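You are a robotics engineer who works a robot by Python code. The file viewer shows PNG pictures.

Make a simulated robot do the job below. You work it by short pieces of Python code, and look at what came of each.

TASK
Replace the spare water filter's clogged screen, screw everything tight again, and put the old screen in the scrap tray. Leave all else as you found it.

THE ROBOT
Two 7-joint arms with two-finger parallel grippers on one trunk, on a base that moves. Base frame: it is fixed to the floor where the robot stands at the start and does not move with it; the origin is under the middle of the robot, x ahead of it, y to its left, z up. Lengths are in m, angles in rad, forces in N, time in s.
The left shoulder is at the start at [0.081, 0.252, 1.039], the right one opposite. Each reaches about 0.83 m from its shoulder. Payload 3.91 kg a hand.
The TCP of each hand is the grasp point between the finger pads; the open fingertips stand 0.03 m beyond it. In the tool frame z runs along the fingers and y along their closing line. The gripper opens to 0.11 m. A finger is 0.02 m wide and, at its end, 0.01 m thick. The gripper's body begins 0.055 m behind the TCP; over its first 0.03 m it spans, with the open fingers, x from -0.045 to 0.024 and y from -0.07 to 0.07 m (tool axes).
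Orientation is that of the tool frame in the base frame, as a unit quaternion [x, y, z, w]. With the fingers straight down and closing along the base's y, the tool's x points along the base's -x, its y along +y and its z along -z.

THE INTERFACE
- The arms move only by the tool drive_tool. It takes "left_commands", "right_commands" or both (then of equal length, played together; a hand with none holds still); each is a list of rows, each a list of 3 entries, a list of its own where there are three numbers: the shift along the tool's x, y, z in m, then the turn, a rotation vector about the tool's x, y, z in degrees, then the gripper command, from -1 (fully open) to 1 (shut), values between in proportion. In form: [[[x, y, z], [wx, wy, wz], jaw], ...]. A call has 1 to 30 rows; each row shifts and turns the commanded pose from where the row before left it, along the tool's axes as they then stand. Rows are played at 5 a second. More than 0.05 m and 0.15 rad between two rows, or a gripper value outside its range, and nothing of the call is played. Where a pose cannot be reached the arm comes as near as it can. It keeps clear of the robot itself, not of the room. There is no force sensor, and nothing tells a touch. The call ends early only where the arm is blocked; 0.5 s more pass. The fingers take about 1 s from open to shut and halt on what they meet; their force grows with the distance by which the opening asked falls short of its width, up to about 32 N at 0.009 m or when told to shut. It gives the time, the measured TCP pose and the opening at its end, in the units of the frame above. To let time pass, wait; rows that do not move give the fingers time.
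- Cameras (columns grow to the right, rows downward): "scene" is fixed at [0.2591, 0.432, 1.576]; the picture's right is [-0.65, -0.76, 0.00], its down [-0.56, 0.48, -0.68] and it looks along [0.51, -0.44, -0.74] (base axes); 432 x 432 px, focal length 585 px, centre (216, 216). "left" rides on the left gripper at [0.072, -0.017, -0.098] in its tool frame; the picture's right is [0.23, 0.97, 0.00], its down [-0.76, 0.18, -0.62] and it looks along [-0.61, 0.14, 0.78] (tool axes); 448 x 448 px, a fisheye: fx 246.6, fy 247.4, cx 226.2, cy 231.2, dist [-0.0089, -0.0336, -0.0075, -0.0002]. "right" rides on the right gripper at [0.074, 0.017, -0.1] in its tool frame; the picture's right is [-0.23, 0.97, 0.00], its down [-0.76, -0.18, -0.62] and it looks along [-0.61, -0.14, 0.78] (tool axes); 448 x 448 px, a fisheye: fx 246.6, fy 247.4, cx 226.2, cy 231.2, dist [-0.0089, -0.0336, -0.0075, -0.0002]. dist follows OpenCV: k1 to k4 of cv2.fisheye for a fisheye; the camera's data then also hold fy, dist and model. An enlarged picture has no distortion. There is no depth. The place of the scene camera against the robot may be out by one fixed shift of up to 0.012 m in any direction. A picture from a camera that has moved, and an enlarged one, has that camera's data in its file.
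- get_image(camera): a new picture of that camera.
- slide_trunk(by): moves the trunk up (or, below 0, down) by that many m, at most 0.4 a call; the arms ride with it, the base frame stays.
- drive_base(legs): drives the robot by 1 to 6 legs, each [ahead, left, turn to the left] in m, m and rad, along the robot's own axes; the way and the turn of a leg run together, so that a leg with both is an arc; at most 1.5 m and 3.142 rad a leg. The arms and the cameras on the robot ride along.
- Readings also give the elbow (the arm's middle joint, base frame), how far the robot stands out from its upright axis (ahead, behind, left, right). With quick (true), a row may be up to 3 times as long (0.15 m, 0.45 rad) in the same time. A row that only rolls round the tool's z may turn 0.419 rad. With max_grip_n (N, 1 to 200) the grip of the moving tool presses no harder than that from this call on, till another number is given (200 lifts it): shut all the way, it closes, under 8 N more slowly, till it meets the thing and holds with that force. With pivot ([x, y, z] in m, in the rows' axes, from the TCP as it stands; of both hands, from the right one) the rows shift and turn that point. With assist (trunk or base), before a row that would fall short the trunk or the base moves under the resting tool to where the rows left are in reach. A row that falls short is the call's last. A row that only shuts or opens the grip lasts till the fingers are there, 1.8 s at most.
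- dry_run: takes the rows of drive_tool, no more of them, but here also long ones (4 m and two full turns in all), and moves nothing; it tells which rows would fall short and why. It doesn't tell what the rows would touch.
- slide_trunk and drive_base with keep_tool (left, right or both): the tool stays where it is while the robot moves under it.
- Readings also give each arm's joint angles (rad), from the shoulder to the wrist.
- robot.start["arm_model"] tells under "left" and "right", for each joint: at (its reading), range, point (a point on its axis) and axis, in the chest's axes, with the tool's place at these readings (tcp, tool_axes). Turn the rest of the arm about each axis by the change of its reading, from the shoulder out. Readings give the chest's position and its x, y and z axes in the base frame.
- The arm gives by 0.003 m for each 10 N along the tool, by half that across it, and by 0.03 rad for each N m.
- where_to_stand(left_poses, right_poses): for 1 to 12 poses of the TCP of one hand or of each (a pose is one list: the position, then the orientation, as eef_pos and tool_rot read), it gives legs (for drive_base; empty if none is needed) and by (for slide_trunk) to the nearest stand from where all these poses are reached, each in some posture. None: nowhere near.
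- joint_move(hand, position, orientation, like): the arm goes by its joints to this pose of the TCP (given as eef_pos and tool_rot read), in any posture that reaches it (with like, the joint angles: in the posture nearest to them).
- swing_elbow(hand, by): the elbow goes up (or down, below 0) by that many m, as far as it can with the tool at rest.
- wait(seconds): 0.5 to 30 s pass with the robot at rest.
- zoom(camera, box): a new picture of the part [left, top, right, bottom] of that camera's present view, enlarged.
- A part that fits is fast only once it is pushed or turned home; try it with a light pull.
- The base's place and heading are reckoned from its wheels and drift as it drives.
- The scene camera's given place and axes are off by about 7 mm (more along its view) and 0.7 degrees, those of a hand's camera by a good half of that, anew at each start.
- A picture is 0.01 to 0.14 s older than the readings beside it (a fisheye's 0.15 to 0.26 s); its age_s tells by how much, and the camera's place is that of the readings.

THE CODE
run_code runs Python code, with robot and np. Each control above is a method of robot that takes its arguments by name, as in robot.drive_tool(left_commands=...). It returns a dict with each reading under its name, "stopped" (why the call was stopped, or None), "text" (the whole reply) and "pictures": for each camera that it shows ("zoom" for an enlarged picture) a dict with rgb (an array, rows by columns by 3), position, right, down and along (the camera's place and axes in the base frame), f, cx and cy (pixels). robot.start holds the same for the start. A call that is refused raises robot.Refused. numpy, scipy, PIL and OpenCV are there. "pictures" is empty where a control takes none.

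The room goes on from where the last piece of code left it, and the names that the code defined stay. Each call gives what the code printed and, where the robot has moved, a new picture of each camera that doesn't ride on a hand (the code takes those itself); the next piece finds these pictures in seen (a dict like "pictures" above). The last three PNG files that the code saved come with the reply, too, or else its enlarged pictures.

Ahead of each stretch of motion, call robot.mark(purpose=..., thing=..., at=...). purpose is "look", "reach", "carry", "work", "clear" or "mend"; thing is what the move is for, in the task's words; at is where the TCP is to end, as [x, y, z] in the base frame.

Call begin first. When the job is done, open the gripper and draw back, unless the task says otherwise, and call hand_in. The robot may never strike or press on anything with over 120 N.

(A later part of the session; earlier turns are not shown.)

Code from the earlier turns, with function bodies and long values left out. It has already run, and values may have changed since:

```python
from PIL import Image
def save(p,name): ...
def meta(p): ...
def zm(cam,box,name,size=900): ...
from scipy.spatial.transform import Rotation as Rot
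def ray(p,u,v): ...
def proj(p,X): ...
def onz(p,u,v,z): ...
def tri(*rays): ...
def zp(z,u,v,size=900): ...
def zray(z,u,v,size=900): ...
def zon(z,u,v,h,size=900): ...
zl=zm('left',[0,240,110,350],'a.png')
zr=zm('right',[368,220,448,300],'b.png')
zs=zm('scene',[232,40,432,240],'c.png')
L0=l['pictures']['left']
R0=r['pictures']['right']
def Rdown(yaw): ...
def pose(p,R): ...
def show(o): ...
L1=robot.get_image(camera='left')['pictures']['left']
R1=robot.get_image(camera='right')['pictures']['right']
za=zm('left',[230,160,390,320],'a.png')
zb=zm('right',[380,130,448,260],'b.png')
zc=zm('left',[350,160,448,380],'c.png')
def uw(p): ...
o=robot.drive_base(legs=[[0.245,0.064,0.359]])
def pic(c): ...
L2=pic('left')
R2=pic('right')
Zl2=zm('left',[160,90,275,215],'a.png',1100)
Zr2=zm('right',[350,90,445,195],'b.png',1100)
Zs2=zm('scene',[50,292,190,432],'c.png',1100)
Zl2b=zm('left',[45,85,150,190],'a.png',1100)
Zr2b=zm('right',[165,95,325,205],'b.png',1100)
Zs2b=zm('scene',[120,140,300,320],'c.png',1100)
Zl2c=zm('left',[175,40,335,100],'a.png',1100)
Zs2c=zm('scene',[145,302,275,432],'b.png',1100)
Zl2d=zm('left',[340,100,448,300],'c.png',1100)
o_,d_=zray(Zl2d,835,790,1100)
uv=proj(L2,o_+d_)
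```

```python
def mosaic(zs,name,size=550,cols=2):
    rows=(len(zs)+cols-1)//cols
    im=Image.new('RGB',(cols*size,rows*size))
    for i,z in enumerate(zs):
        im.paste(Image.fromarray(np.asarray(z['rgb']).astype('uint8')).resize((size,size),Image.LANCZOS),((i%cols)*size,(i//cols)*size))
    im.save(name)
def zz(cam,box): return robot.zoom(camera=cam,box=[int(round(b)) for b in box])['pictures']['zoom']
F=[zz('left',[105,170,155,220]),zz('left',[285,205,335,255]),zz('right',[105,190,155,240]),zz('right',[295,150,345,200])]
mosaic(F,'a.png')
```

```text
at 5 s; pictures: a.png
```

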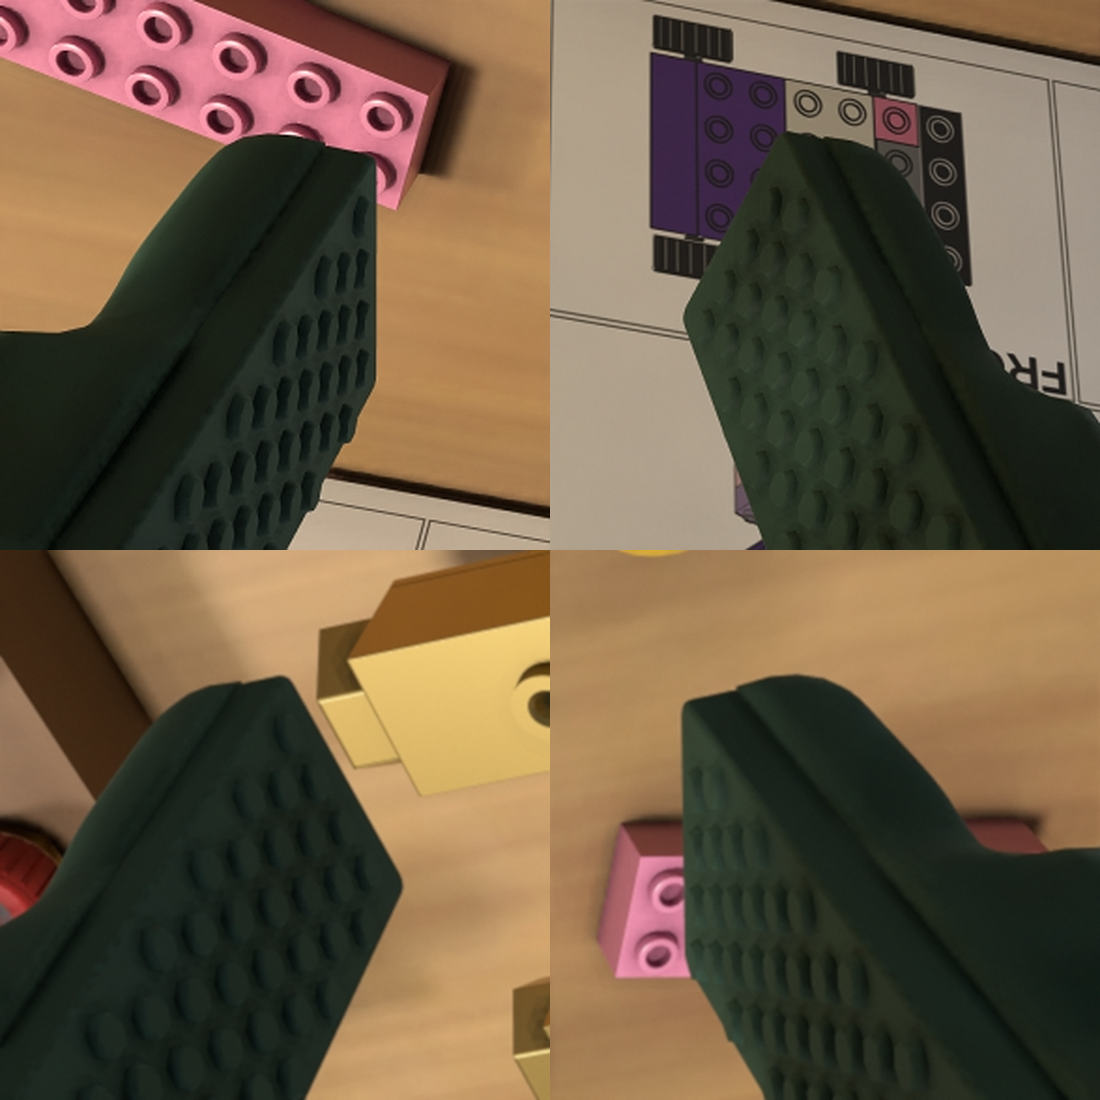

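```python
from scipy.optimize import least_squares
def zp(z,u,v,size=900):
    s=z['rgb'].shape[1]/size
    return (u+.5)*s,(v+.5)*s
def camR(p):
    M=np.array([p['right'],p['down'],p['along']],float).T
    u_,_,vt=np.linalg.svd(M); return u_@vt
# nominal mounts
samp={'left':[(L0,[0.3661,-0.0043,0.9675],[0.001,1,0,0]),(L1,[0.366,-0.0037,1.1454],[0,1,0.001,-0.001]),(L2,[0.5727,0.2282,1.1466],[-0.177,0.984,-0.001,0])],
      'right':[(R0,[0.3194,-0.3535,0.9831],[0,1,-0.002,0.002]),(R1,[0.32,-0.3534,1.1606],[-0.001,1,-0.002,0]),(R2,[0.65,-0.115,1.1622],[-0.177,0.984,-0.001,0])]}
MOUNT={}
def remount():
    for c in samp:
        Rs=[Rot.from_quat(q).as_matrix().T@camR(p) for p,t,q in samp[c]]
        Rm=Rot.from_matrix(Rs).mean().as_matrix()
        ts=[(camR(p)@Rm.T).T@(np.array(p['position'])-t) for p,t,q in samp[c]]
        MOUNT[c]=(Rm,np.mean(ts,0))
    return ts
print(remount()); print(MOUNT)
OBS=[]  # (cam, shotkey, pre, Rcam, pcam, dir in cam, name, sigma)
def camdir(z,u,v,size):
    a,b=zp(z,u,v,size); c=np.array([(a-z['cx'])/z['f'],(b-z['cy'])/z['f'],1.]); return c/np.linalg.norm(c)
def add(cam,z,size,pts,pre=False,px=1.5,off=(0,0)):
    key=(cam,)+tuple(np.round(z['position'],4))+tuple(np.round(z['along'],4))
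    for n,(u,v) in pts.items():
        d=camdir(z,u-off[0],v-off[1],size)
        sig=px/(z['f']*size/z['rgb'].shape[1])*d[2]**1.5
        OBS.append(dict(cam=cam,key=key,pre=pre,R=camR(z),p=np.array(z['position'],float),d=d,n=n,s=float(np.hypot(sig,0.00015))))
add('left',Zl2,1100,dict(boltR=(326,498),boltL=(813,612),hole=(760,258),screw=(528,964),bNR=(693,131),bNL=(876,181),bFL=(822,376),bFR=(650,331),pNR=(292,453),pNL=(864,584),nutR=(308,659),nutR2=(241,650)))
add('right',Zr2,1100,dict(boltR=(301,937),boltL=(474,899),hole=(472,793),screw=(532,1029),yel=(105,949),sdhole=(335,675),bNL=(516,748),bFR=(428,833),cardR=(595,890)))
add('scene',Zs2,1100,dict(boltR=(828,466),boltL=(437,1012),hole=(913,1030),screw=(390,220),bFR=(880,879),bNR=(1075,989),bFL=(751,1075),pNR=(894,453),pNL=(445,1088),nutR=(705,293),nutR2=(747,240)))
add('left',Zl2b,1100,dict(yel=(694,526),mb1=(524,520),g1=(213,360),g2=(276,368),g3=(245,431),g4=(305,438),v1=(221,689),pk1=(803,868),pk6=(1036,963),pk7=(797,909),mc=(422,640)))
add('right',Zr2b,1100,dict(yel=(909,484),mb1=(627,570),mb2=(113,687),g1=(416,551),g2=(466,532),g3=(434,600),g4=(484,582),v1=(589,814),v3=(214,891),pk1=(899,790),pk7=(889,832),mc=(714,699)))
add('scene',Zs2b,1100,dict(yel=(697,765),mb1=(747,656),mb2=(1009,280),g1=(935,502),g2=(917,541),g3=(880,487),g4=(862,526),v1=(701,315),v3=(885,77),pk1=(327,688),pk6=(107,867),pk7=(285,656),mc=(687,482)))
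add('left',Zl2c,1100,dict(sdhole=(93,521)),px=2.5)
add('scene',Zs2c,1100,dict(sdhole=(987,636)),px=3)
add('left',Zl2d,1100,dict(cardR=(303,797),cardTop=(431,921)))
add('left',zc,900,dict(cardTop=(470,312)),pre=True)
add('left',za,900,dict(boltR=(208,484),screw=(388,723),sdhole=(161,275),cardR=(583,463),bNL=(428,337),pk6=(74,616)),pre=True)
add('right',zb,900,dict(boltR=(433,598),boltL=(732,481),hole=(687,401),sdhole=(430,398),bNL=(752,339),bFR=(625,454),yel=(143,735)),pre=True,px=2)
add('right',zr,900,dict(yel=(567,562),pk1=(496,626),pk6=(732,585)),pre=True,px=2)
add('left',zl,900,dict(gauge=(377,136),wb=(335,109)),pre=True)
add('scene',zs,900,dict(gauge=(681,381),wb=(757,393)))
FING=[]
def addf(cam,z,size,pts,off=(0,0),w=0.11):
    for (sx,sy),(u,v) in pts.items(): FING.append((cam,camdir(z,u-off[0],v-off[1],size),sx,sy,w))
addf('left',F[0],550,{(1,-1):(377,155),(-1,-1):(377,386)})
addf('left',F[1],550,{(1,1):(783,129),(-1,1):(682,316)},off=(550,0))
addf('right',F[2],550,{(1,-1):(286,674),(-1,-1):(405,885)},off=(0,550))
addf('right',F[3],550,{(1,1):(682,702),(-1,1):(686,946)},off=(550,550))
CAL={}
def BA(verbose=True,usef=True):
    names=sorted({o['n'] for o in OBS}); keys=sorted({o['key'] for o in OBS if o['cam']!='scene'})
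    X0={}
    for n in names:
        rs=[(o['p'],o['R']@o['d']) for o in OBS if o['n']==n]
        X0[n]=tri(*rs)[0] if len(rs)>1 else rs[0][0]+0.3*rs[0][1]
    ci={'left':0,'right':1,'scene':2}
    nk=len(keys); x0=np.concatenate([np.zeros(18+3),[0.01,0,0.03],np.zeros(6*nk)]+[X0[n] for n in names])
    I=np.array([ci[o['cam']] for o in OBS]); K=np.array([keys.index(o['key']) if o['cam']!='scene' else nk for o in OBS]); N=np.array([names.index(o['n']) for o in OBS])
    Rr=np.array([o['R'] for o in OBS]); P=np.array([o['p'] for o in OBS]); D=np.array([o['d'] for o in OBS]); Sg=np.array([o['s'] for o in OBS]); PRE=np.array([o['pre'] for o in OBS])
    TC=np.array([o['p']-o['R']@MOUNT[o['cam']][0].T@MOUNT[o['cam']][1] if o['cam']!='scene' else o['p'] for o in OBS])
    E1=np.cross(D,[0,1,0]); E1/=np.linalg.norm(E1,axis=1)[:,None]; E2=np.cross(D,E1)
    def res(x):
        c=x[:18].reshape(3,6); b=x[18:21]; fa=x[21:24]; k=np.vstack([x[24:24+6*nk].reshape(nk,6),np.zeros(6)]); X=x[24+6*nk:].reshape(-1,3)[N]
        Xb=Rot.from_rotvec([0,0,b[2]]).apply(X)+[b[0],b[1],0]; X=np.where(PRE[:,None],Xb,X)
        X=Rot.from_rotvec(k[K,3:]).inv().apply(X-TC-k[K,:3])+TC
        Xc=np.einsum('nij,ni->nj',Rr,X-P)
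        Xc=Rot.from_rotvec(c[I,3:]).inv().apply(Xc-c[I,:3]); Xc/=np.linalg.norm(Xc,axis=1)[:,None]
        r=[np.c_[(Xc*E1).sum(1)/Sg,(Xc*E2).sum(1)/Sg].ravel()]
        for cam,d,sx,sy,w in FING:
            Rm,tm=MOUNT[cam]; q=Rm.T@(np.array([sx*fa[0],sy*(w/2+fa[1]),fa[2]])-tm); cc=c[ci[cam]]
            q=Rot.from_rotvec(cc[3:]).inv().apply(q-cc[:3]); q/=np.linalg.norm(q); r.append(np.cross(q,d)/(0.0012 if usef else 1))
        r+=[c[:2,:3].ravel()/0.003,c[:2,3:].ravel()/0.006,c[2,:3]/0.015,c[2,3:]/0.015,b/[0.005,0.005,0.01],(fa-[0.01,0,0.03])/[0.002,0.001,0.002],k[:nk,:3].ravel()/0.0005,k[:nk,3:].ravel()/0.0015]
        return np.concatenate(r)
    s=least_squares(res,x0,loss='soft_l1',f_scale=2,x_scale=0.001)
    x=s.x; cov=np.linalg.pinv(s.jac.T@s.jac); sd=np.sqrt(np.diag(cov))
    for c,i in ci.items(): CAL[c]=x[6*i:6*i+6]
    CAL['X']={n:x[24+6*nk+3*i:27+6*nk+3*i] for i,n in enumerate(names)}
    CAL['sd']={n:sd[24+6*nk+3*i:27+6*nk+3*i] for i,n in enumerate(names)}
    CAL['shot']={k:x[24+6*i:30+6*i] for i,k in enumerate(keys)}
    r=res(x); ro=np.linalg.norm(r[:2*len(OBS)].reshape(-1,2),axis=1)
    if verbose:
        print('rms',np.sqrt(np.mean(ro**2)),'fing',np.round(np.linalg.norm(r[2*len(OBS):2*len(OBS)+3*len(FING)].reshape(-1,3),axis=1),1))
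        print([(o['cam'],o['n'],round(e,1)) for o,e in zip(OBS,ro) if e>3])
        for c,i in ci.items(): print(c,CAL[c],sd[6*i:6*i+6])
        print('base',x[18:21],'finger',x[21:24])
BA()
for n in CAL['X']: print(n,CAL['X'][n],CAL['sd'][n])
```

```text
[array([ 0.0764,  0.0185, -0.1009]), array([ 0.0748,  0.0177, -0.101 ]), array([ 0.0737,  0.0173, -0.1018])]
{'left': (array([[ 0.2282, -0.7614, -0.6068],
       [ 0.9736,  0.1784,  0.1423],
       [-0.0001, -0.6232,  0.782 ]]), array([ 0.0723, -0.0152, -0.0991])), 'right': (array([[-0.2259, -0.7619, -0.6071],
       [ 0.9742, -0.1783, -0.1387],
       [-0.0026, -0.6227,  0.7824]]), array([ 0.075 ,  0.0178, -0.1012]))}
rms 0.6640439271103447 fing [0.3 1.6 0.8 0.5 0.7 0.6 1.6 3.4]
[]
left [-0.0006 -0.0077 -0.0062  0.0031  0.005   0.0024] [0.0006 0.0012 0.0027 0.003  0.0033 0.0017]
right [0.0037 0.004  0.0081 0.0084 0.0037 0.0039] [0.0004 0.0012 0.0025 0.0037 0.0025 0.0015]
scene [ 0.0033 -0.0027  0.0214  0.0052  0.0049 -0.0075] [0.003  0.0033 0.003  0.0041 0.0031 0.0027]
base [ 0.004   0.0008 -0.0017] finger [ 0.0092 -0.0012  0.0293]
bFL [0.5655 0.2798 0.8095] [0.0019 0.0014 0.004 ]
bFR [0.579  0.2427 0.8093] [0.0019 0.0013 0.0039]
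bNL [0.5288 0.2661 0.8097] [0.0018 0.0014 0.004 ]
bNR [0.5427 0.2289 0.8079] [0.0018 0.0012 0.004 ]
boltL [0.6116 0.3127 0.8016] [0.002  0.0016 0.004 ]
boltR [0.6533 0.2    0.8012] [0.002  0.0012 0.004 ]
cardR [0.595  0.4011 0.7977] [0.0022 0.0029 0.0046]
cardTop [0.5585 0.3949 1.0526] [0.002  0.0035 0.0039]
g1 [ 0.7156 -0.0978  0.8177] [0.002  0.001  0.0039]
g2 [ 0.7083 -0.0836  0.8176] [0.002  0.001  0.0039]
g3 [ 0.73   -0.0902  0.8172] [0.002  0.001  0.0039]
g4 [ 0.7224 -0.0758  0.8177] [0.002  0.001  0.0039]
gauge [ 0.7508 -0.4331  0.8378] [0.0031 0.0043 0.0046]
hole [0.554  0.2545 0.81  ] [0.0018 0.0013 0.0039]
mb1 [ 0.7185 -0.0296  0.8005] [0.002  0.001  0.0039]
mb2 [ 0.7779 -0.1913  0.7999] [0.0024 0.0015 0.0046]
mc [ 0.7277 -0.0123  0.8758] [0.0019 0.0009 0.0036]
nutR [0.6687 0.2111 0.8533] [0.0021 0.0012 0.004 ]
nutR2 [0.6761 0.1977 0.8488] [0.0021 0.0012 0.004 ]
pNL [0.599  0.319  0.8028] [0.002  0.0016 0.0041]
pNR [0.6485 0.1887 0.7999] [0.0021 0.0012 0.0042]
pk1 [0.7727 0.0741 0.8172] [0.0022 0.001  0.0039]
pk6 [0.7619 0.1533 0.8171] [0.0023 0.0012 0.004 ]
pk7 [0.7884 0.0762 0.8176] [0.0023 0.0011 0.004 ]
screw [0.6615 0.2674 0.9421] [0.0019 0.0013 0.0035]
sdhole [0.515  0.1201 0.8276] [0.0017 0.001  0.0037]
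v1 [ 0.7579 -0.0437  0.8945] [0.002  0.0009 0.0036]
v3 [ 0.7962 -0.1473  0.894 ] [0.0023 0.0011 0.0039]
wb [ 0.7314 -0.4664  0.8263] [0.0031 0.0047 0.0047]
yel [0.6714 0.0323 0.8488] [0.0018 0.0009 0.0036]
at 5 s; pictures: none, as the robot has not moved
```

```python
import inspect
from PIL import ImageDraw
def cor(p,cam,shot=True):
    q=dict(p); R=camR(p); c=CAL[cam]; pos=np.array(p['position'],float)
    pos2=pos+R@c[:3]; R2_=R@Rot.from_rotvec(c[3:]).as_matrix()
    key=(cam,)+tuple(np.round(p['position'],4))+tuple(np.round(p['along'],4))
    if shot and key in CAL['shot']:
        k=CAL['shot'][key]; tc=pos-R@MOUNT[cam][0].T@MOUNT[cam][1]; Rk=Rot.from_rotvec(k[3:]).as_matrix()
        pos2=Rk@(pos2-tc)+tc+k[:3]; R2_=Rk@R2_
    q['position']=pos2; q['right'],q['down'],q['along']=R2_.T
    return q
def circ(c,r,n=72,ax=(0,0,1)):
    ax=np.array(ax,float); ax/=np.linalg.norm(ax); e1=np.cross(ax,[0.3,0.9,0.1]); e1/=np.linalg.norm(e1); e2=np.cross(ax,e1)
    return [np.array(c)+r*(np.cos(t)*e1+np.sin(t)*e2) for t in np.linspace(0,2*np.pi,n+1)]
def overlay(z,cam,curves,name=None,size=1100,calib=True):
    q=cor(z,cam) if calib else z
    im=Image.fromarray(np.asarray(z['rgb']).astype('uint8')).resize((size,size),Image.LANCZOS); dr=ImageDraw.Draw(im); s=size/z['rgb'].shape[1]
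    cols=['red','lime','cyan','yellow','magenta','white','orange']
    for i,cv in enumerate(curves):
        pts=[tuple(proj(q,X)*s-.5) for X in cv]
        if len(pts)==1: x,y=pts[0]; dr.line([x-8,y,x+8,y],fill=cols[i%7]); dr.line([x,y-8,x,y+8],fill=cols[i%7])
        else: dr.line(pts,fill=cols[i%7],width=1)
    if name: im.save(name)
    return im
def fitcirc(obs,c0,r0):
    # obs: list of (corrected z, size, [(u,v)...]); horizontal circle
    def f(x):
        return np.concatenate([[np.linalg.norm(zon(z,u,v,x[2],size)[:2]-x[:2])-x[3] for u,v in pts] for z,size,pts in obs])
    s=least_squares(f,list(c0)+[r0],x_scale=0.001); return s.x,np.abs(s.fun).max()
cl=cor(Zl2,'left'); cs=cor(Zs2,'scene'); cr=cor(Zr2,'right')
print('cap top',fitcirc([(cl,1100,[(427,945),(630,945),(528,861),(528,1041)]),(cs,1100,[(267,250),(400,128),(521,220),(380,344)])],[0.66,0.267,0.937],0.018))
print('collar top',fitcirc([(cl,1100,[(403,810),(535,688),(672,810)]),(cs,1100,[(264,450),(430,580),(620,420),(540,290)])],[0.66,0.267,0.88],0.028))
A=np.array([0.6615,0.2674])
cv=[circ([*A,z],r) for z,r in ((0.937,0.019),(0.945,0.027),(0.957,0.021),(0.885,0.028),(0.863,0.028))]
overlay(Zl2,'left',cv,'a.png'); overlay(Zs2,'scene',cv,'b.png'); overlay(Zr2,'right',cv,'c.png')
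```

```text
cap top (array([0.6612, 0.2674, 0.9386, 0.0198]), np.float64(0.00022764889529364868))
collar top (array([0.6612, 0.2672, 0.8805, 0.0293]), np.float64(0.00032645833633253296))
at 5 s; pictures: a.png, b.png, c.png
```

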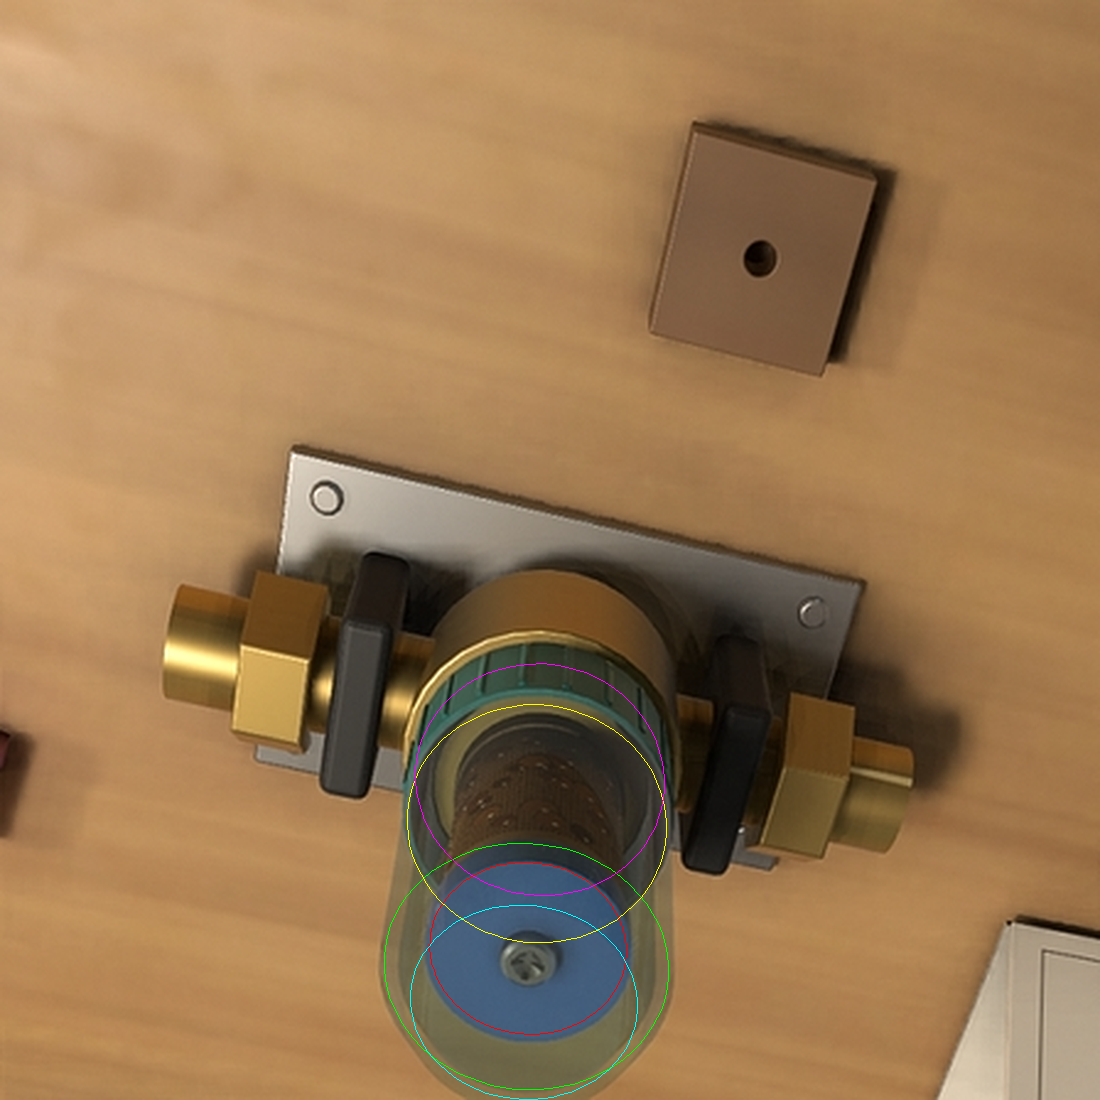

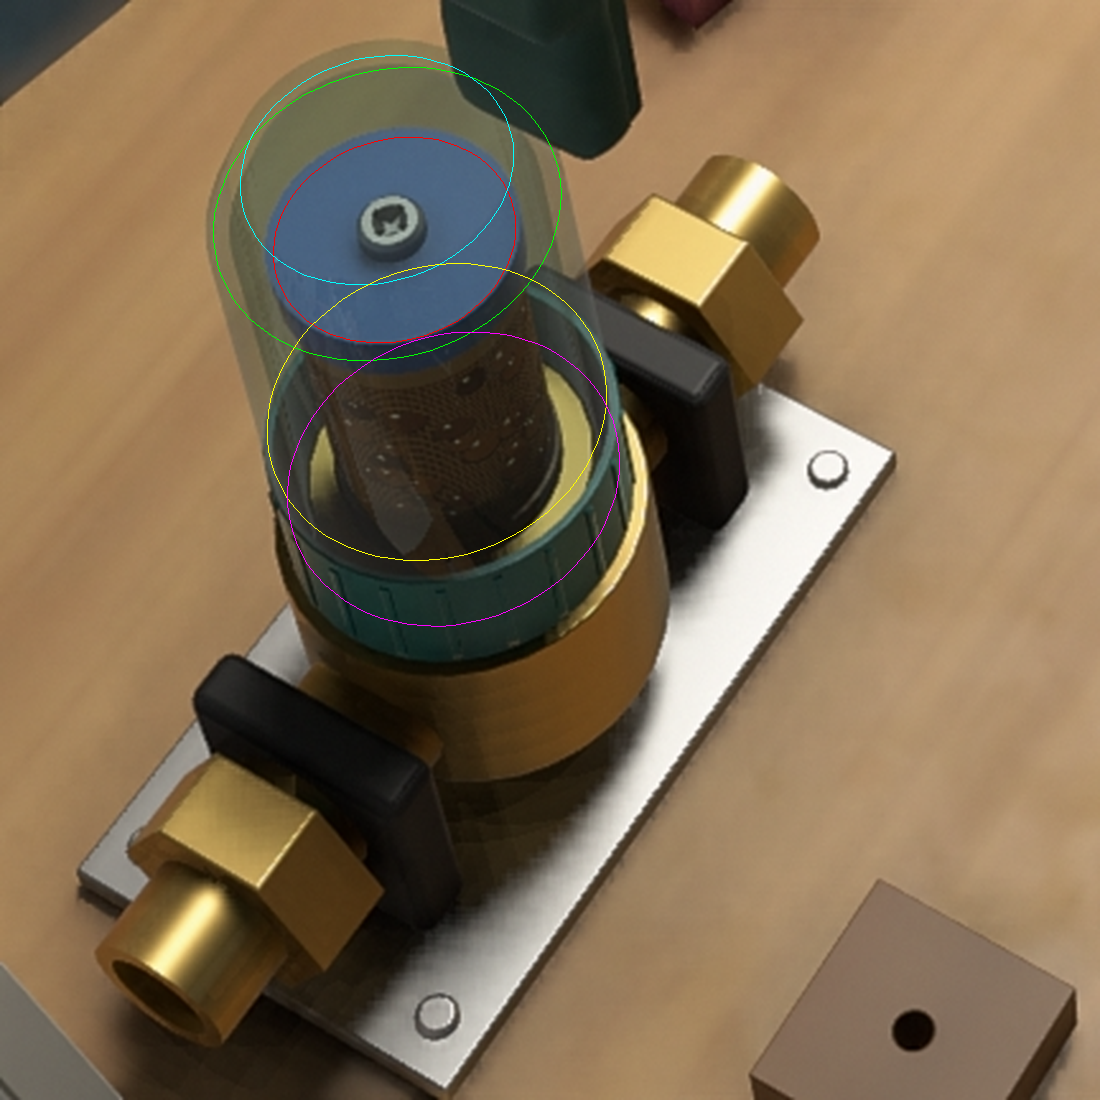

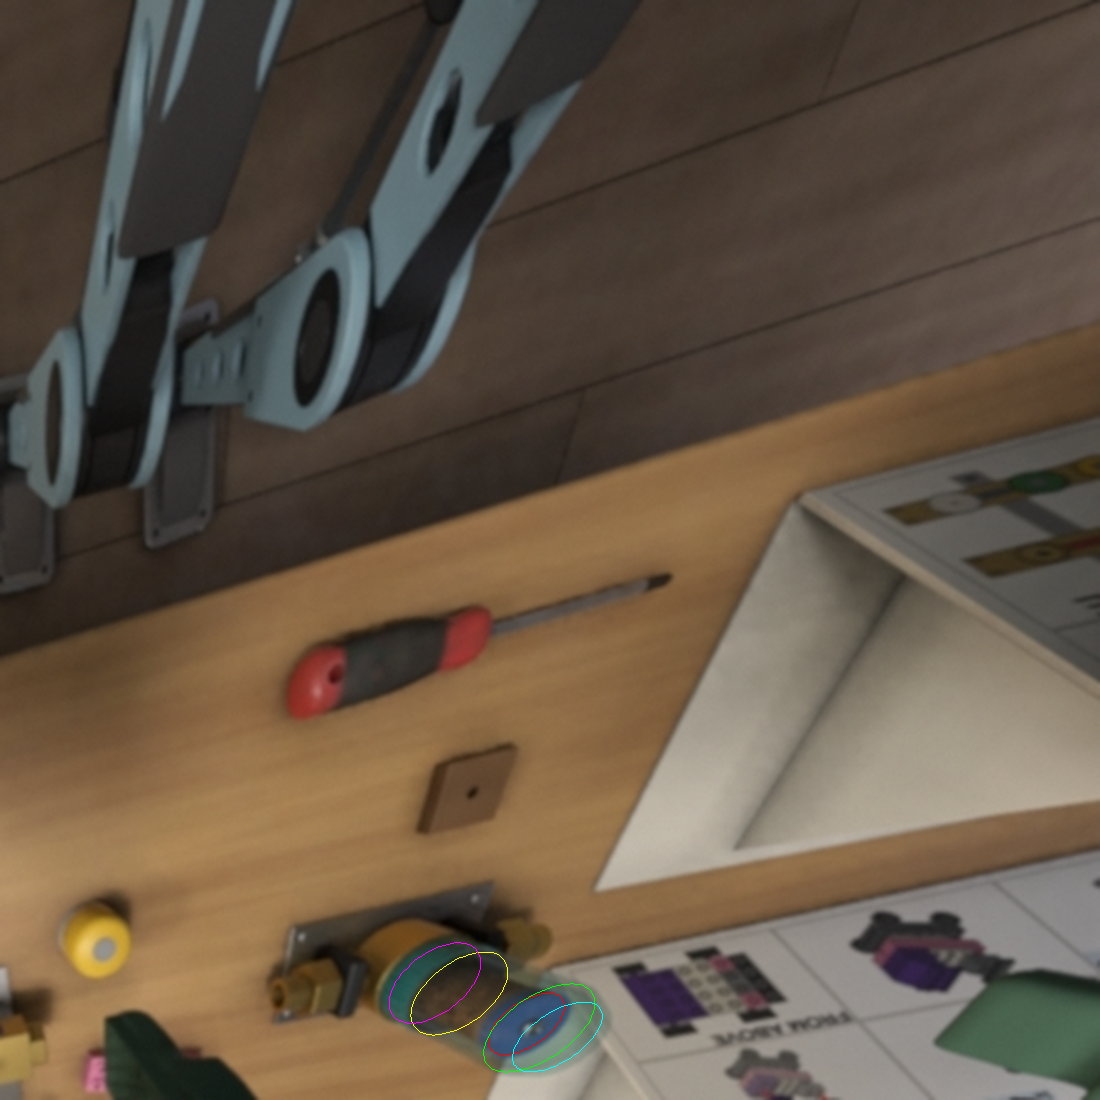

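```python
AM=robot.start['arm_model']; LAST=dict(o)
HD=np.radians(20.4); U=np.array([np.cos(HD),np.sin(HD),0]); W=np.array([-np.sin(HD),np.cos(HD),0]); Z=np.array([0,0,1.])
def P(u,w,z): return u*U+w*W+z*Z
def uw(p): p=np.array(p); return np.array([p@U,p@W,p[2]])
def RD(yaw=0,tilt=0,roll=0):  # yaw rel. to table (deg, ccw), tilt: fingers forward
    return Rot.from_euler('z',np.degrees(HD)+yaw,degrees=True)*Rot.from_euler('y',-tilt,degrees=True)*Rot.from_quat([0,1,0,0])*Rot.from_euler('z',roll,degrees=True)
def chest(o=None):
    o=o or LAST; M=np.array(o['chest axes']).T; u_,_,vt=np.linalg.svd(M); return np.array(o['chest position']),u_@vt
def FK(h,q,o=None):
    m=AM[h]; R=np.eye(3); t=np.zeros(3); pts=[]
    for i in range(7):
        a=np.array(m['axis'][i]); a=a/np.linalg.norm(a); p=np.array(m['point'][i]); pts.append(R@p+t)
        Ri=Rot.from_rotvec(a*(q[i]-m['at'][i])).as_matrix(); t=t+R@(p-Ri@p); R=R@Ri
    cp,cR=chest(o); TA=np.array(m['tool_axes']).T
    return cR@(R@np.array(m['tcp'])+t)+cp, Rot.from_matrix(cR@R@TA), [cR@p+cp for p in pts]
for h in ('left','right'):
    p,R,pts=FK(h,LAST[h+'_joint angles']); print(h,p,LAST[h+'_eef_pos'],R.as_quat(),pts[3],LAST[h+'_elbow'],'shoulder',uw(pts[1]))
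def IK(h,p,R,q0,ez=None,wq=0.02):
    lo,hi=np.array(AM[h]['range']).T; q0=np.clip(q0,lo+1e-4,hi-1e-4)
    def f(q):
        pp,RR,pts=FK(h,q); r=[(pp-p)*10,(RR*R.inv()).as_rotvec()*2,(q-q0)*wq]
        if ez is not None: r.append([(pts[3][2]-ez)*2])
        return np.concatenate(r)
    s=least_squares(f,q0,bounds=(lo,hi)); pp,RR,pts=FK(h,s.x)
    return s.x,np.linalg.norm(pp-p),(RR*R.inv()).magnitude(),pts
CMD={h:[np.array(LAST[h+'_eef_pos']),Rot.from_quat(LAST[h+'_tool_rot']),-1.0] for h in ('left','right')}
def rows_from(h,poses,start=None):
    p,R,_=start or CMD[h]; rows=[]
    for p2,R2,j in poses:
        rows.append([[float(v) for v in R.inv().apply(p2-p)],[float(v) for v in np.degrees((R.inv()*R2).as_rotvec())],float(j)]); p,R=p2,R2
    return rows
def seg(a,b,n=None,dp=0.04,dr=0.14,turn=None,ease=False):
    # a,b=(p,R,jaw); turn: extra explicit world yaw (deg) taken the long way
    p0,R0_,j0=a; p1,R1_,j1=b
    Ry=Rot.from_rotvec(Z*np.radians(turn or 0)); rv=((Ry*R0_).inv()*R1_).as_rotvec()
    if n is None: n=max(1,int(np.ceil(np.linalg.norm(p1-p0)/dp)),int(np.ceil(np.linalg.norm(rv+R0_.inv().apply(Z)*np.radians(turn or 0))/dr)))
    out=[]
    for i in range(1,n+1):
        s=i/n
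        if ease: s=1-(1-s)**1.6
        out.append((p0+(p1-p0)*s,Rot.from_rotvec(Z*np.radians(turn or 0)*s)*R0_*Rot.from_rotvec(rv*s),j1))
    return out
def spline(h,way,n=None,dp=0.04,dr=0.14,start=None):
    # smooth path through waypoints (p,R,jaw), evenly timed
    from scipy.interpolate import PchipInterpolator
    from scipy.spatial.transform import Slerp
    w=[tuple(start or CMD[h])]+list(way)
    L=np.cumsum([0]+[max(np.linalg.norm(b[0]-a[0])/dp,(a[1].inv()*b[1]).magnitude()/dr,1e-3) for a,b in zip(w,w[1:])])
    pc=PchipInterpolator(L,np.array([uw(x[0]) for x in w])); sl=Slerp(L,Rot.concatenate([x[1] for x in w]))
    m=n or int(np.ceil(L[-1]))
    while True:
        ts=np.linspace(0,L[-1],m+1)[1:]; ts[-1]=L[-1]
        out=[(P(*pc(t)),sl(t),w[min(len(w)-1,np.searchsorted(L,t-1e-9))][2]) for t in ts]
        pp=[w[0][0]]+[x[0] for x in out]
        if max(np.linalg.norm(b-a) for a,b in zip(pp,pp[1:]))<0.049: return out
        m+=1
def pad(ps,n): return list(ps)+[ps[-1]]*(n-len(ps))
LOG=[]
def report(o,hands=('left','right')):
    print('t',o['time'],'stopped',o['stopped'],'trunk',o.get('trunk travel left (down, up)'))
    for h in hands:
        p=np.array(o[h+'_eef_pos']); R=Rot.from_quat(o[h+'_tool_rot'])
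        print(h,'uwz',uw(p),'err mm',np.round(uw(p-CMD[h][0])*1000,1),'rot err mrad',np.round(uw((R*CMD[h][1].inv()).as_rotvec())*1000,1),'width',o[h+'_width'],'q',o[h+'_joint angles'],'elbow',uw(o[h+'_elbow']))
def go(left=None,right=None,dry=False,quiet=False,**kw):
    global LAST
    ps={h:x for h,x in (('left',left),('right',right)) if x}; n=max(len(x) for x in ps.values()); ps={h:pad(x,n) for h,x in ps.items()}
    if dry:
        if n>30: print('dry: thinning',n); idx=np.unique(np.round(np.linspace(0,n-1,30)).astype(int)); ps={h:[x[i] for i in idx] for h,x in ps.items()}
        r=robot.dry_run(**{h+'_commands':rows_from(h,x) for h,x in ps.items()}); print(n,'rows:',r['text']); return r
    for i in range(0,n,30):
        o=robot.drive_tool(**{h+'_commands':rows_from(h,x[i:i+30]) for h,x in ps.items()},**kw); LAST=dict(o)
        for h,x in ps.items(): CMD[h]=list(x[i:i+30][-1])
        LOG.append((o['time'],{h:(CMD[h][0].copy(),CMD[h][1],np.array(o[h+'_eef_pos']),Rot.from_quat(o[h+'_tool_rot'])) for h in CMD}))
        if o['stopped']: print('STOPPED',o['text']); break
    if not quiet: report(o,tuple(ps))
    return o
Ax=np.array([0.6613,0.2673,0]); print(uw(Ax))
q=np.array(LAST['right_joint angles'])
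for z,yaw in ((1.02,0),(0.925,0),(1.11,0)):
    for ez in (None,1.2,1.3):
        s,e1,e2,pts=IK('right',Ax+z*Z,RD(yaw),q,ez); print(z,ez,s,round(e1,4),round(e2,3),uw(pts[3]))
q=np.array(LAST['left_joint angles'])
for p,R in ((P(.50,.05,.96),RD(0,30)),(P(.52,.02,.82),RD(0)),(Ax+.92*Z,RD(0))):
    s,e1,e2,pts=IK('left',p,R,q); print('L',s,round(e1,4),round(e2,3),uw(pts[3]),uw(pts[5]))
```

```text
left [0.5717 0.2269 1.1478] [0.5727, 0.2282, 1.1466] [-0.1773  0.9842 -0.0001  0.0002] [0.471  0.4945 1.2215] [0.4735, 0.4965, 1.2227] shoulder [0.281  0.2687 1.2247]
right [ 0.6489 -0.1178  1.1628] [0.65, -0.115, 1.1622] [-0.1774  0.9841 -0.0003  0.0016] [ 0.5601 -0.3784  1.2128] [0.5638, -0.3751, 1.2148] shoulder [ 0.281  -0.2353  1.2246]
[0.713 0.02  0.   ]
1.02 None [ 1.5736  0.1643 -1.267   1.5378  1.2893 -1.8113  1.2984] 0.0 0.0 [ 0.6044 -0.2615  1.1449]
1.02 1.2 [ 1.7612  0.1983 -1.5101  1.5377  1.4899 -1.6127  1.3351] 0.0 0.0 [ 0.6122 -0.2716  1.1996]
1.02 1.3 [ 2.0998  0.1442 -1.9492  1.5376  1.8512 -1.2507  1.2987] 0.0 0.0 [ 0.6062 -0.2556  1.2989]
0.925 None [ 1.4207  0.1656 -1.3385  1.4787  1.1402 -1.6777  1.2406] 0.0 0.0 [ 0.5877 -0.2614  1.0947]
0.925 1.2 [ 1.789   0.1598 -1.8334  1.4785  1.5421 -1.2963  1.3295] 0.0 0.0 [ 0.6133 -0.2597  1.1992]
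0.925 1.3 [ 2.1254 -0.0273 -2.3161  1.4786  2.021  -0.8915  1.233 ] 0.0001 0.0 [ 0.6055 -0.2042  1.2979]
1.11 None [ 1.7351  0.1414 -1.2007  1.5105  1.436  -1.9161  1.3256] 0.0 0.0 [ 0.6137 -0.2546  1.1998]
1.11 1.2 [ 1.7357  0.1416 -1.2016  1.5105  1.4368 -1.9154  1.3257] 0.0 0.0 [ 0.6137 -0.2546  1.2   ]
1.11 1.3 [ 2.0757  0.1909 -1.6503  1.5104  1.8016 -1.5511  1.3079] 0.0 0.0 [ 0.6049 -0.2691  1.2993]
L [ 1.5202  0.1601 -1.7988  2.4631  0.7455 -1.9912  2.2194] 0.0 0.0 [0.595  0.2928 1.1128] [0.405  0.0499 1.1246]
L [ 1.2664  0.2583 -1.7245  1.9625  0.9415 -1.5261  1.7632] 0.0 0.0 [0.5548 0.325  1.0415] [0.52   0.0199 1.0101]
L [ 1.5208  0.2008 -1.4876  1.4899  1.2558 -1.5618  1.2775] 0.0 0.0 [0.5969 0.3057 1.1222] [0.713  0.02   1.1101]
at 5 s; pictures: none, as the robot has not moved
```

```python
pl=spline('left',[(P(0.52,0.08,1.06),RD(-10,15),-1)],n=12)
pr=spline('right',[(P(0.66,-0.13,1.12),RD(-50),-0.6),(Ax+1.02*Z,RD(-85),-0.6)])
print(len(pr))
go(left=pl,right=pr,dry=True)
q=np.array(LAST['left_joint angles'])
s,e1,e2,pts=IK('left',pl[-1][0],pl[-1][1],q); print('L',s,round(e1,4),round(e2,3),uw(pts[3]),uw(pts[5]))
```

```text
11
12 rows: every row is in reach
L [ 1.6397  0.3635 -1.3318  2.4896  1.3271 -1.9048  1.8558] 0.0 0.0 [0.5974 0.3597 1.167 ] [0.4716 0.0885 1.2436]
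at 5 s; pictures: scene
```

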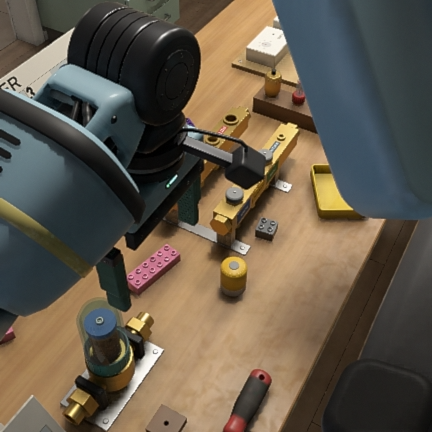

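```python
pl=spline('left',[(P(0.535,0.06,1.065),RD(-10,12),-1)],n=7)
pr=spline('right',[(P(0.66,-0.15,1.12),RD(-50),-0.5),(Ax+1.015*Z,RD(-85),-0.5)])
robot.mark(purpose='reach',thing='filter bowl',at=list(Ax+0.925*Z))
o=go(left=pl,right=pr)
L3=pic('left'); R3=pic('right'); save(L3,'l.png'); save(R3,'r.png')
```

```text
t 8.1 stopped None trunk [-0.478, 0.036]
left uwz [0.537  0.0612 1.0655] err mm [2.  1.2 0.5] rot err mrad [4.8 0.9 6.3] width 0.1101 q [1.852, 0.34, -1.473, 2.372, 1.449, -1.698, 1.845] elbow [0.6053 0.3537 1.2308]
right uwz [0.7122 0.0221 1.0149] err mm [-0.8  2.1 -0.1] rot err mrad [ 0.8 -4.4  3.1] width 0.083 q [1.744, 0.202, -1.497, 1.555, 1.466, -1.62, 2.827] elbow [ 0.612  -0.2723  1.191 ]
at 8 s; pictures: scene, l.png, r.png
```

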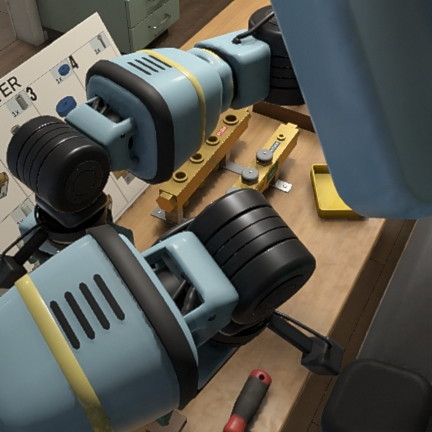

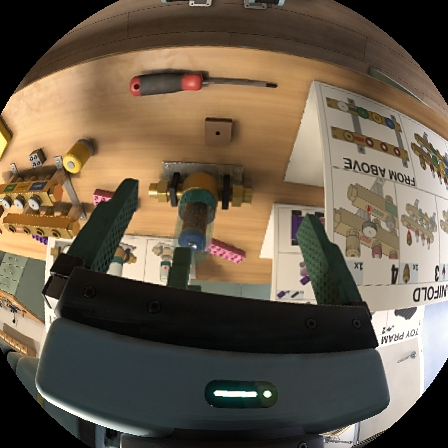

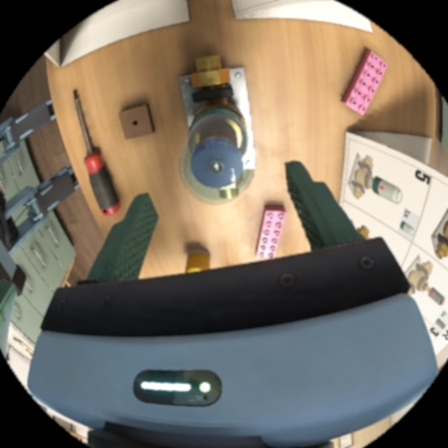

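```python
samp['left'].append((L3,o['left_eef_pos'],o['left_tool_rot'])); samp['right'].append((R3,o['right_eef_pos'],o['right_tool_rot']))
Zr3=zm('right',[115,50,290,245],'a.png',1100)
Zl3=zm('left',[130,110,280,280],'b.png',1100)
Zl3b=zm('left',[20,130,110,220],'c.png',1100)
```

```text
at 8 s; pictures: a.png, b.png, c.png
```

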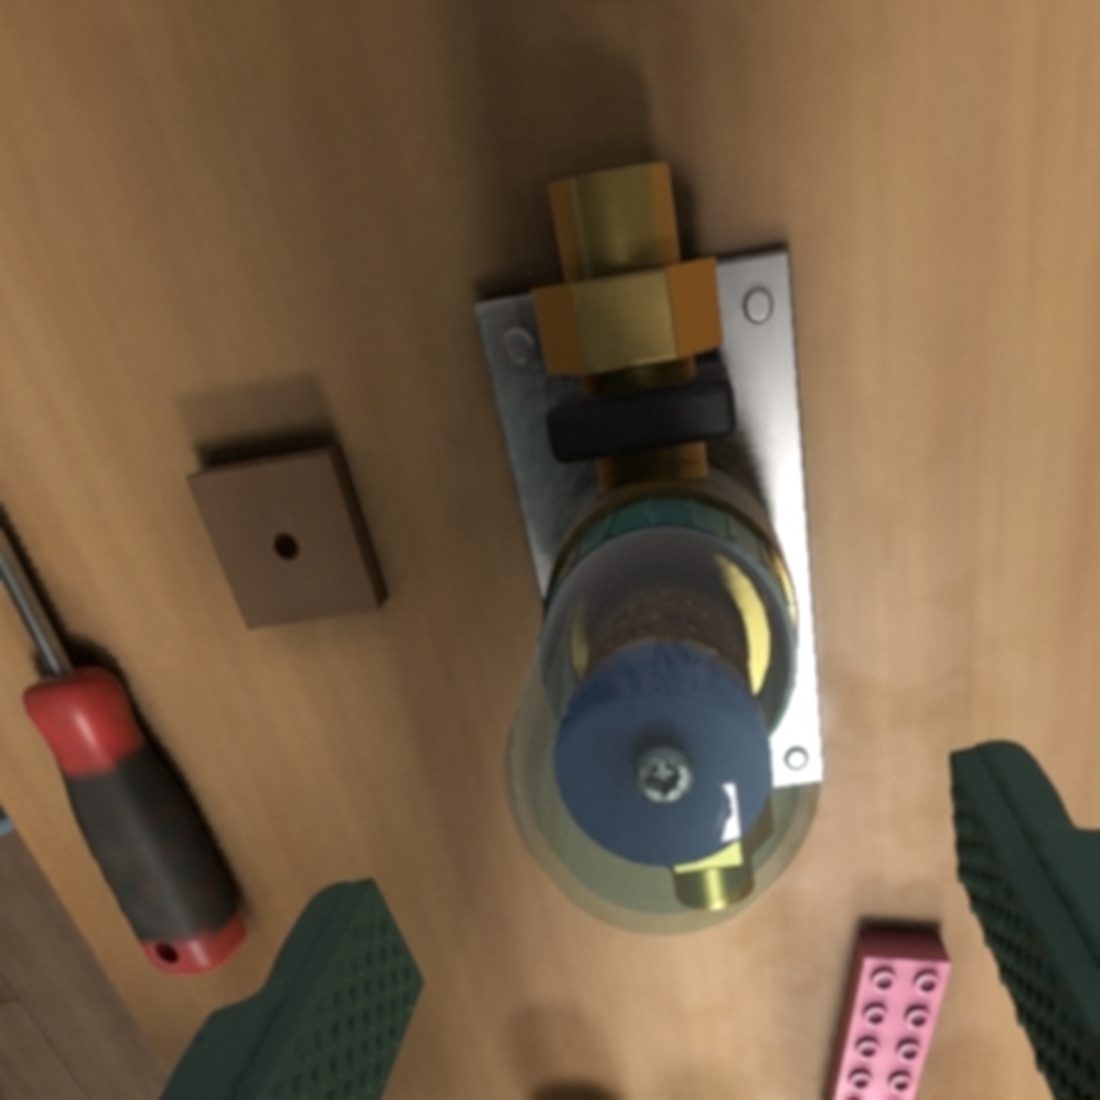

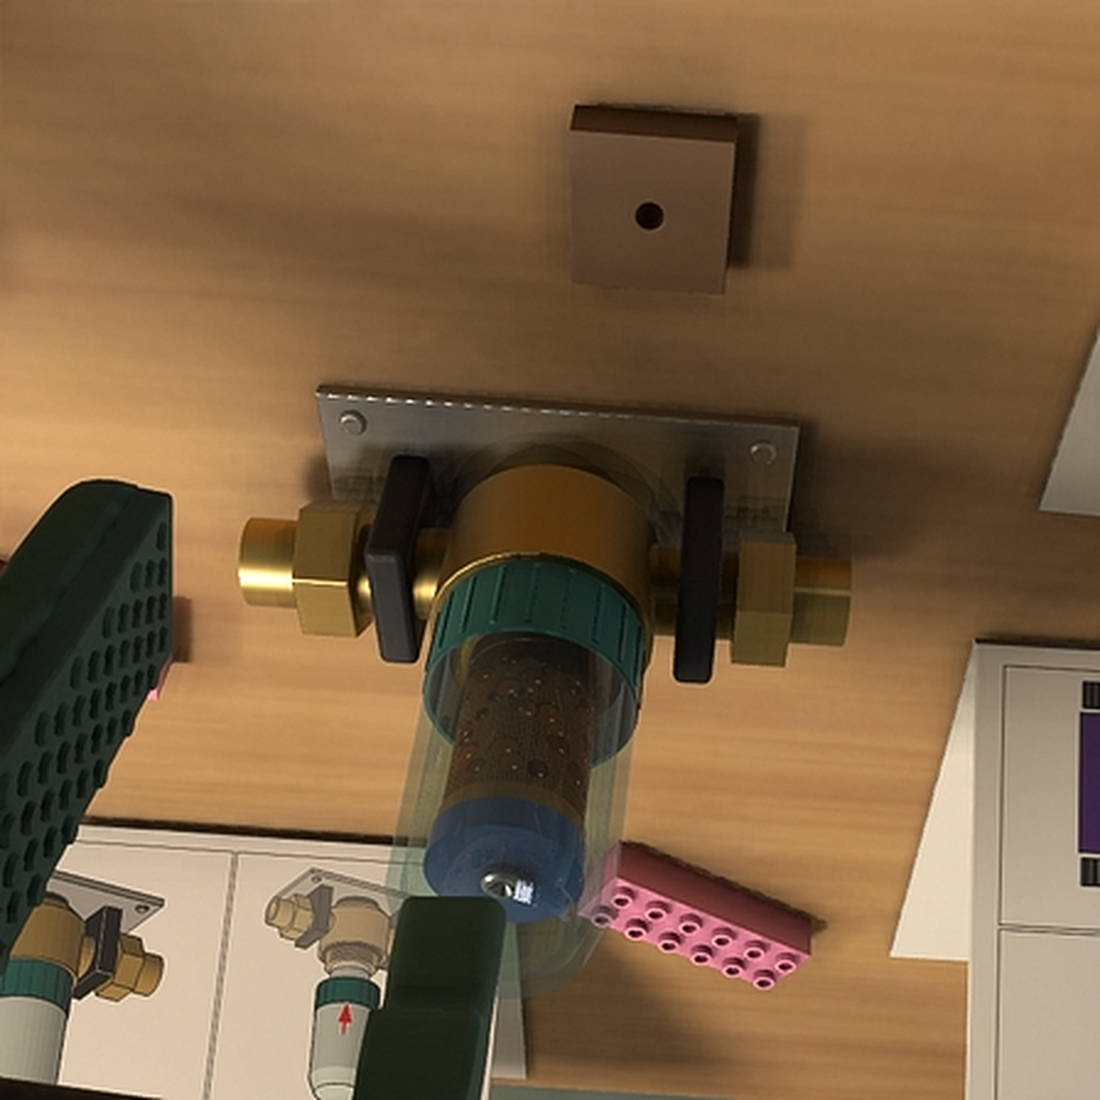

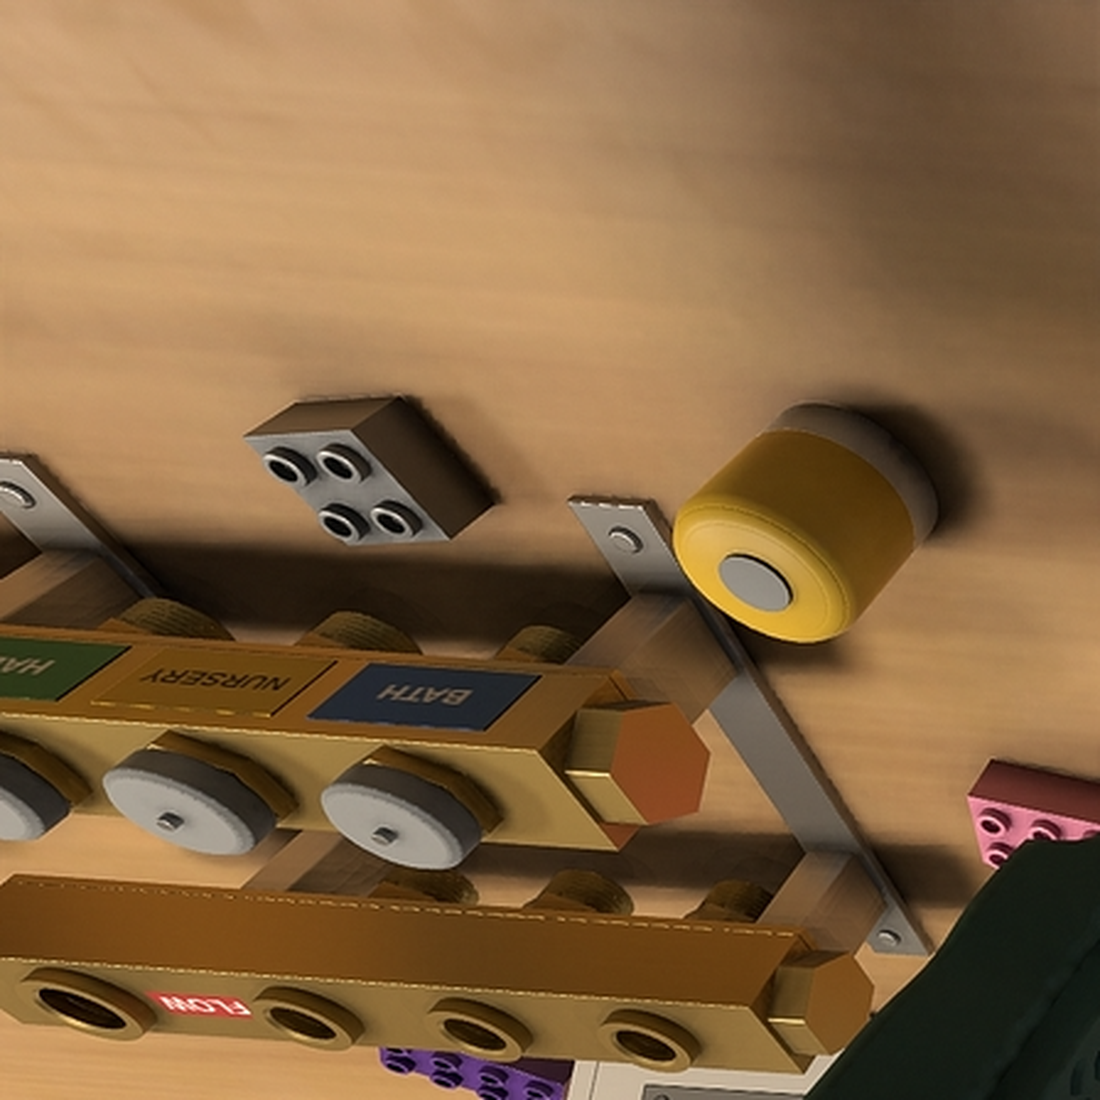

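```python
for c in samp:
    for p,t,q in samp[c]:
        Rt=Rot.from_quat(q); print(c,Rt.inv().apply(np.array(p['position'])-t),(Rt.inv()*Rot.from_matrix(camR(p))*Rot.from_matrix(MOUNT[c][0]).inv()).as_rotvec())
add('right',Zr3,1100,dict(boltL=(516,346),hole=(286,546),screw=(663,779),bNL=(189,477),bFL=(331,446),bFR=(380,606),bNR=(249,629),pNL=(475,302),pk6=(882,978),sdhole=(166,953)),px=2)
addf('right',Zr3,1100,{(1,-1):(374,878),(-1,-1):(424,981),(1,1):(950,753)},w=0.083)
add('left',Zl3,1100,dict(boltR=(351,423),boltL=(763,454),hole=(649,215),screw=(503,889),bNR=(570,129),bNL=(737,141),bFL=(724,293),bFR=(573,282),pNR=(316,393),pNL=(800,426),cardR=(1039,510)))
add('left',Zl3b,1100,dict(yel=(754,583),mb1=(622,541),g1=(285,467),g2=(339,463),g3=(340,524),g4=(393,520),v1=(381,838),pk1=(992,823),mc=(538,749)))
src=open('/dev/null').read()
BA()
for n in ('screw','hole','boltL','boltR','mb1','mb2','sdhole','cardTop'): print(n,CAL['X'][n],uw(CAL['X'][n]),CAL['sd'][n])
for k,v in CAL['shot'].items(): print(k[:4],v)
```

```text
left [ 0.0733 -0.0148 -0.0992] [ 0.0016  0.0014 -0.0017]
left [ 0.0715 -0.0152 -0.0997] [ 0.0011 -0.0014  0.0002]
left [ 0.0722 -0.0155 -0.0983] [-0.0027  0.      0.0015]
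left [ 0.0737 -0.0174 -0.099 ] [-0.002  -0.0021  0.0016]
right [ 0.0763  0.0185 -0.101 ] [ 0.0012  0.0017 -0.0014]
right [ 0.0746  0.0176 -0.1012] [-0.0018  0.0017  0.0015]
right [ 0.074   0.0174 -0.1015] [ 0.0007 -0.0034 -0.0001]
right [ 0.0735  0.0167 -0.1012] [ 0.002  -0.0001  0.0023]
rms 0.8265926880690503 fing [0.2 1.9 1.1 0.6 1.1 0.3 0.4 4.8 0.8 0.8 2. ]
[]
left [-0.0008 -0.008  -0.0104  0.002   0.006   0.0017] [0.0004 0.0011 0.0015 0.0023 0.0023 0.0015]
right [0.0037 0.0034 0.0042 0.0044 0.0042 0.0026] [0.0003 0.0011 0.0015 0.0024 0.0016 0.0013]
scene [ 0.0087 -0.005   0.02    0.0047  0.0012 -0.0074] [0.0021 0.0025 0.0023 0.0028 0.0025 0.002 ]
base [ 0.0028  0.0014 -0.0019] finger [0.0095 0.0006 0.0302]
screw [0.6584 0.2656 0.9469] [0.7097 0.0194 0.9469] [0.0005 0.0004 0.0017]
hole [0.5519 0.2527 0.8142] [0.6053 0.0445 0.8142] [0.0007 0.0005 0.0018]
boltL [0.6089 0.3111 0.8066] [0.6791 0.0793 0.8066] [0.0007 0.0006 0.0018]
boltR [0.651  0.1987 0.8057] [ 0.6794 -0.0407  0.8057] [0.0007 0.0005 0.0019]
mb1 [ 0.7163 -0.0299  0.8052] [ 0.6609 -0.2777  0.8052] [0.0008 0.0007 0.002 ]
mb2 [ 0.7762 -0.1913  0.8036] [ 0.6609 -0.4499  0.8036] [0.0013 0.0012 0.0028]
sdhole [0.5132 0.1188 0.8318] [ 0.5224 -0.0675  0.8318] [0.0008 0.0006 0.0018]
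cardTop [0.5557 0.392  1.0568] [0.6575 0.1737 1.0568] [0.0014 0.003  0.0029]
('left', np.float64(0.2928), np.float64(-0.019), np.float64(1.0667)) [ 0.      0.0001 -0.0001  0.0003  0.0001  0.0004]
('left', np.float64(0.2947), np.float64(-0.0191), np.float64(1.2452)) [-0.0002  0.0001 -0.0005 -0.0006  0.0017  0.0003]
('left', np.float64(0.3944), np.float64(0.2098), np.float64(1.1471)) [-0.      0.0002  0.0003 -0.0001 -0.0002 -0.0001]
('left', np.float64(0.5104), np.float64(0.1887), np.float64(1.245)) [ 0.0006  0.0002  0.0002  0.0008 -0.0019  0.0007]
('right', np.float64(0.2427), np.float64(-0.3346), np.float64(1.0837)) [ 0.0004 -0.0001  0.0006  0.0018 -0.003  -0.0022]
('right', np.float64(0.2454), np.float64(-0.3355), np.float64(1.2617)) [-0.0002 -0.0001 -0.0003 -0.0015  0.0018  0.0008]
('right', np.float64(0.5745), np.float64(-0.1243), np.float64(1.2637)) [-0.0008 -0.0004 -0.0004 -0.0012  0.0025  0.0019]
('right', np.float64(0.6427), np.float64(0.3423), np.float64(1.1162)) [ 0.0001  0.      0.0003 -0.0011 -0.      0.0001]
at 8 s; pictures: none, as the robot has not moved
```

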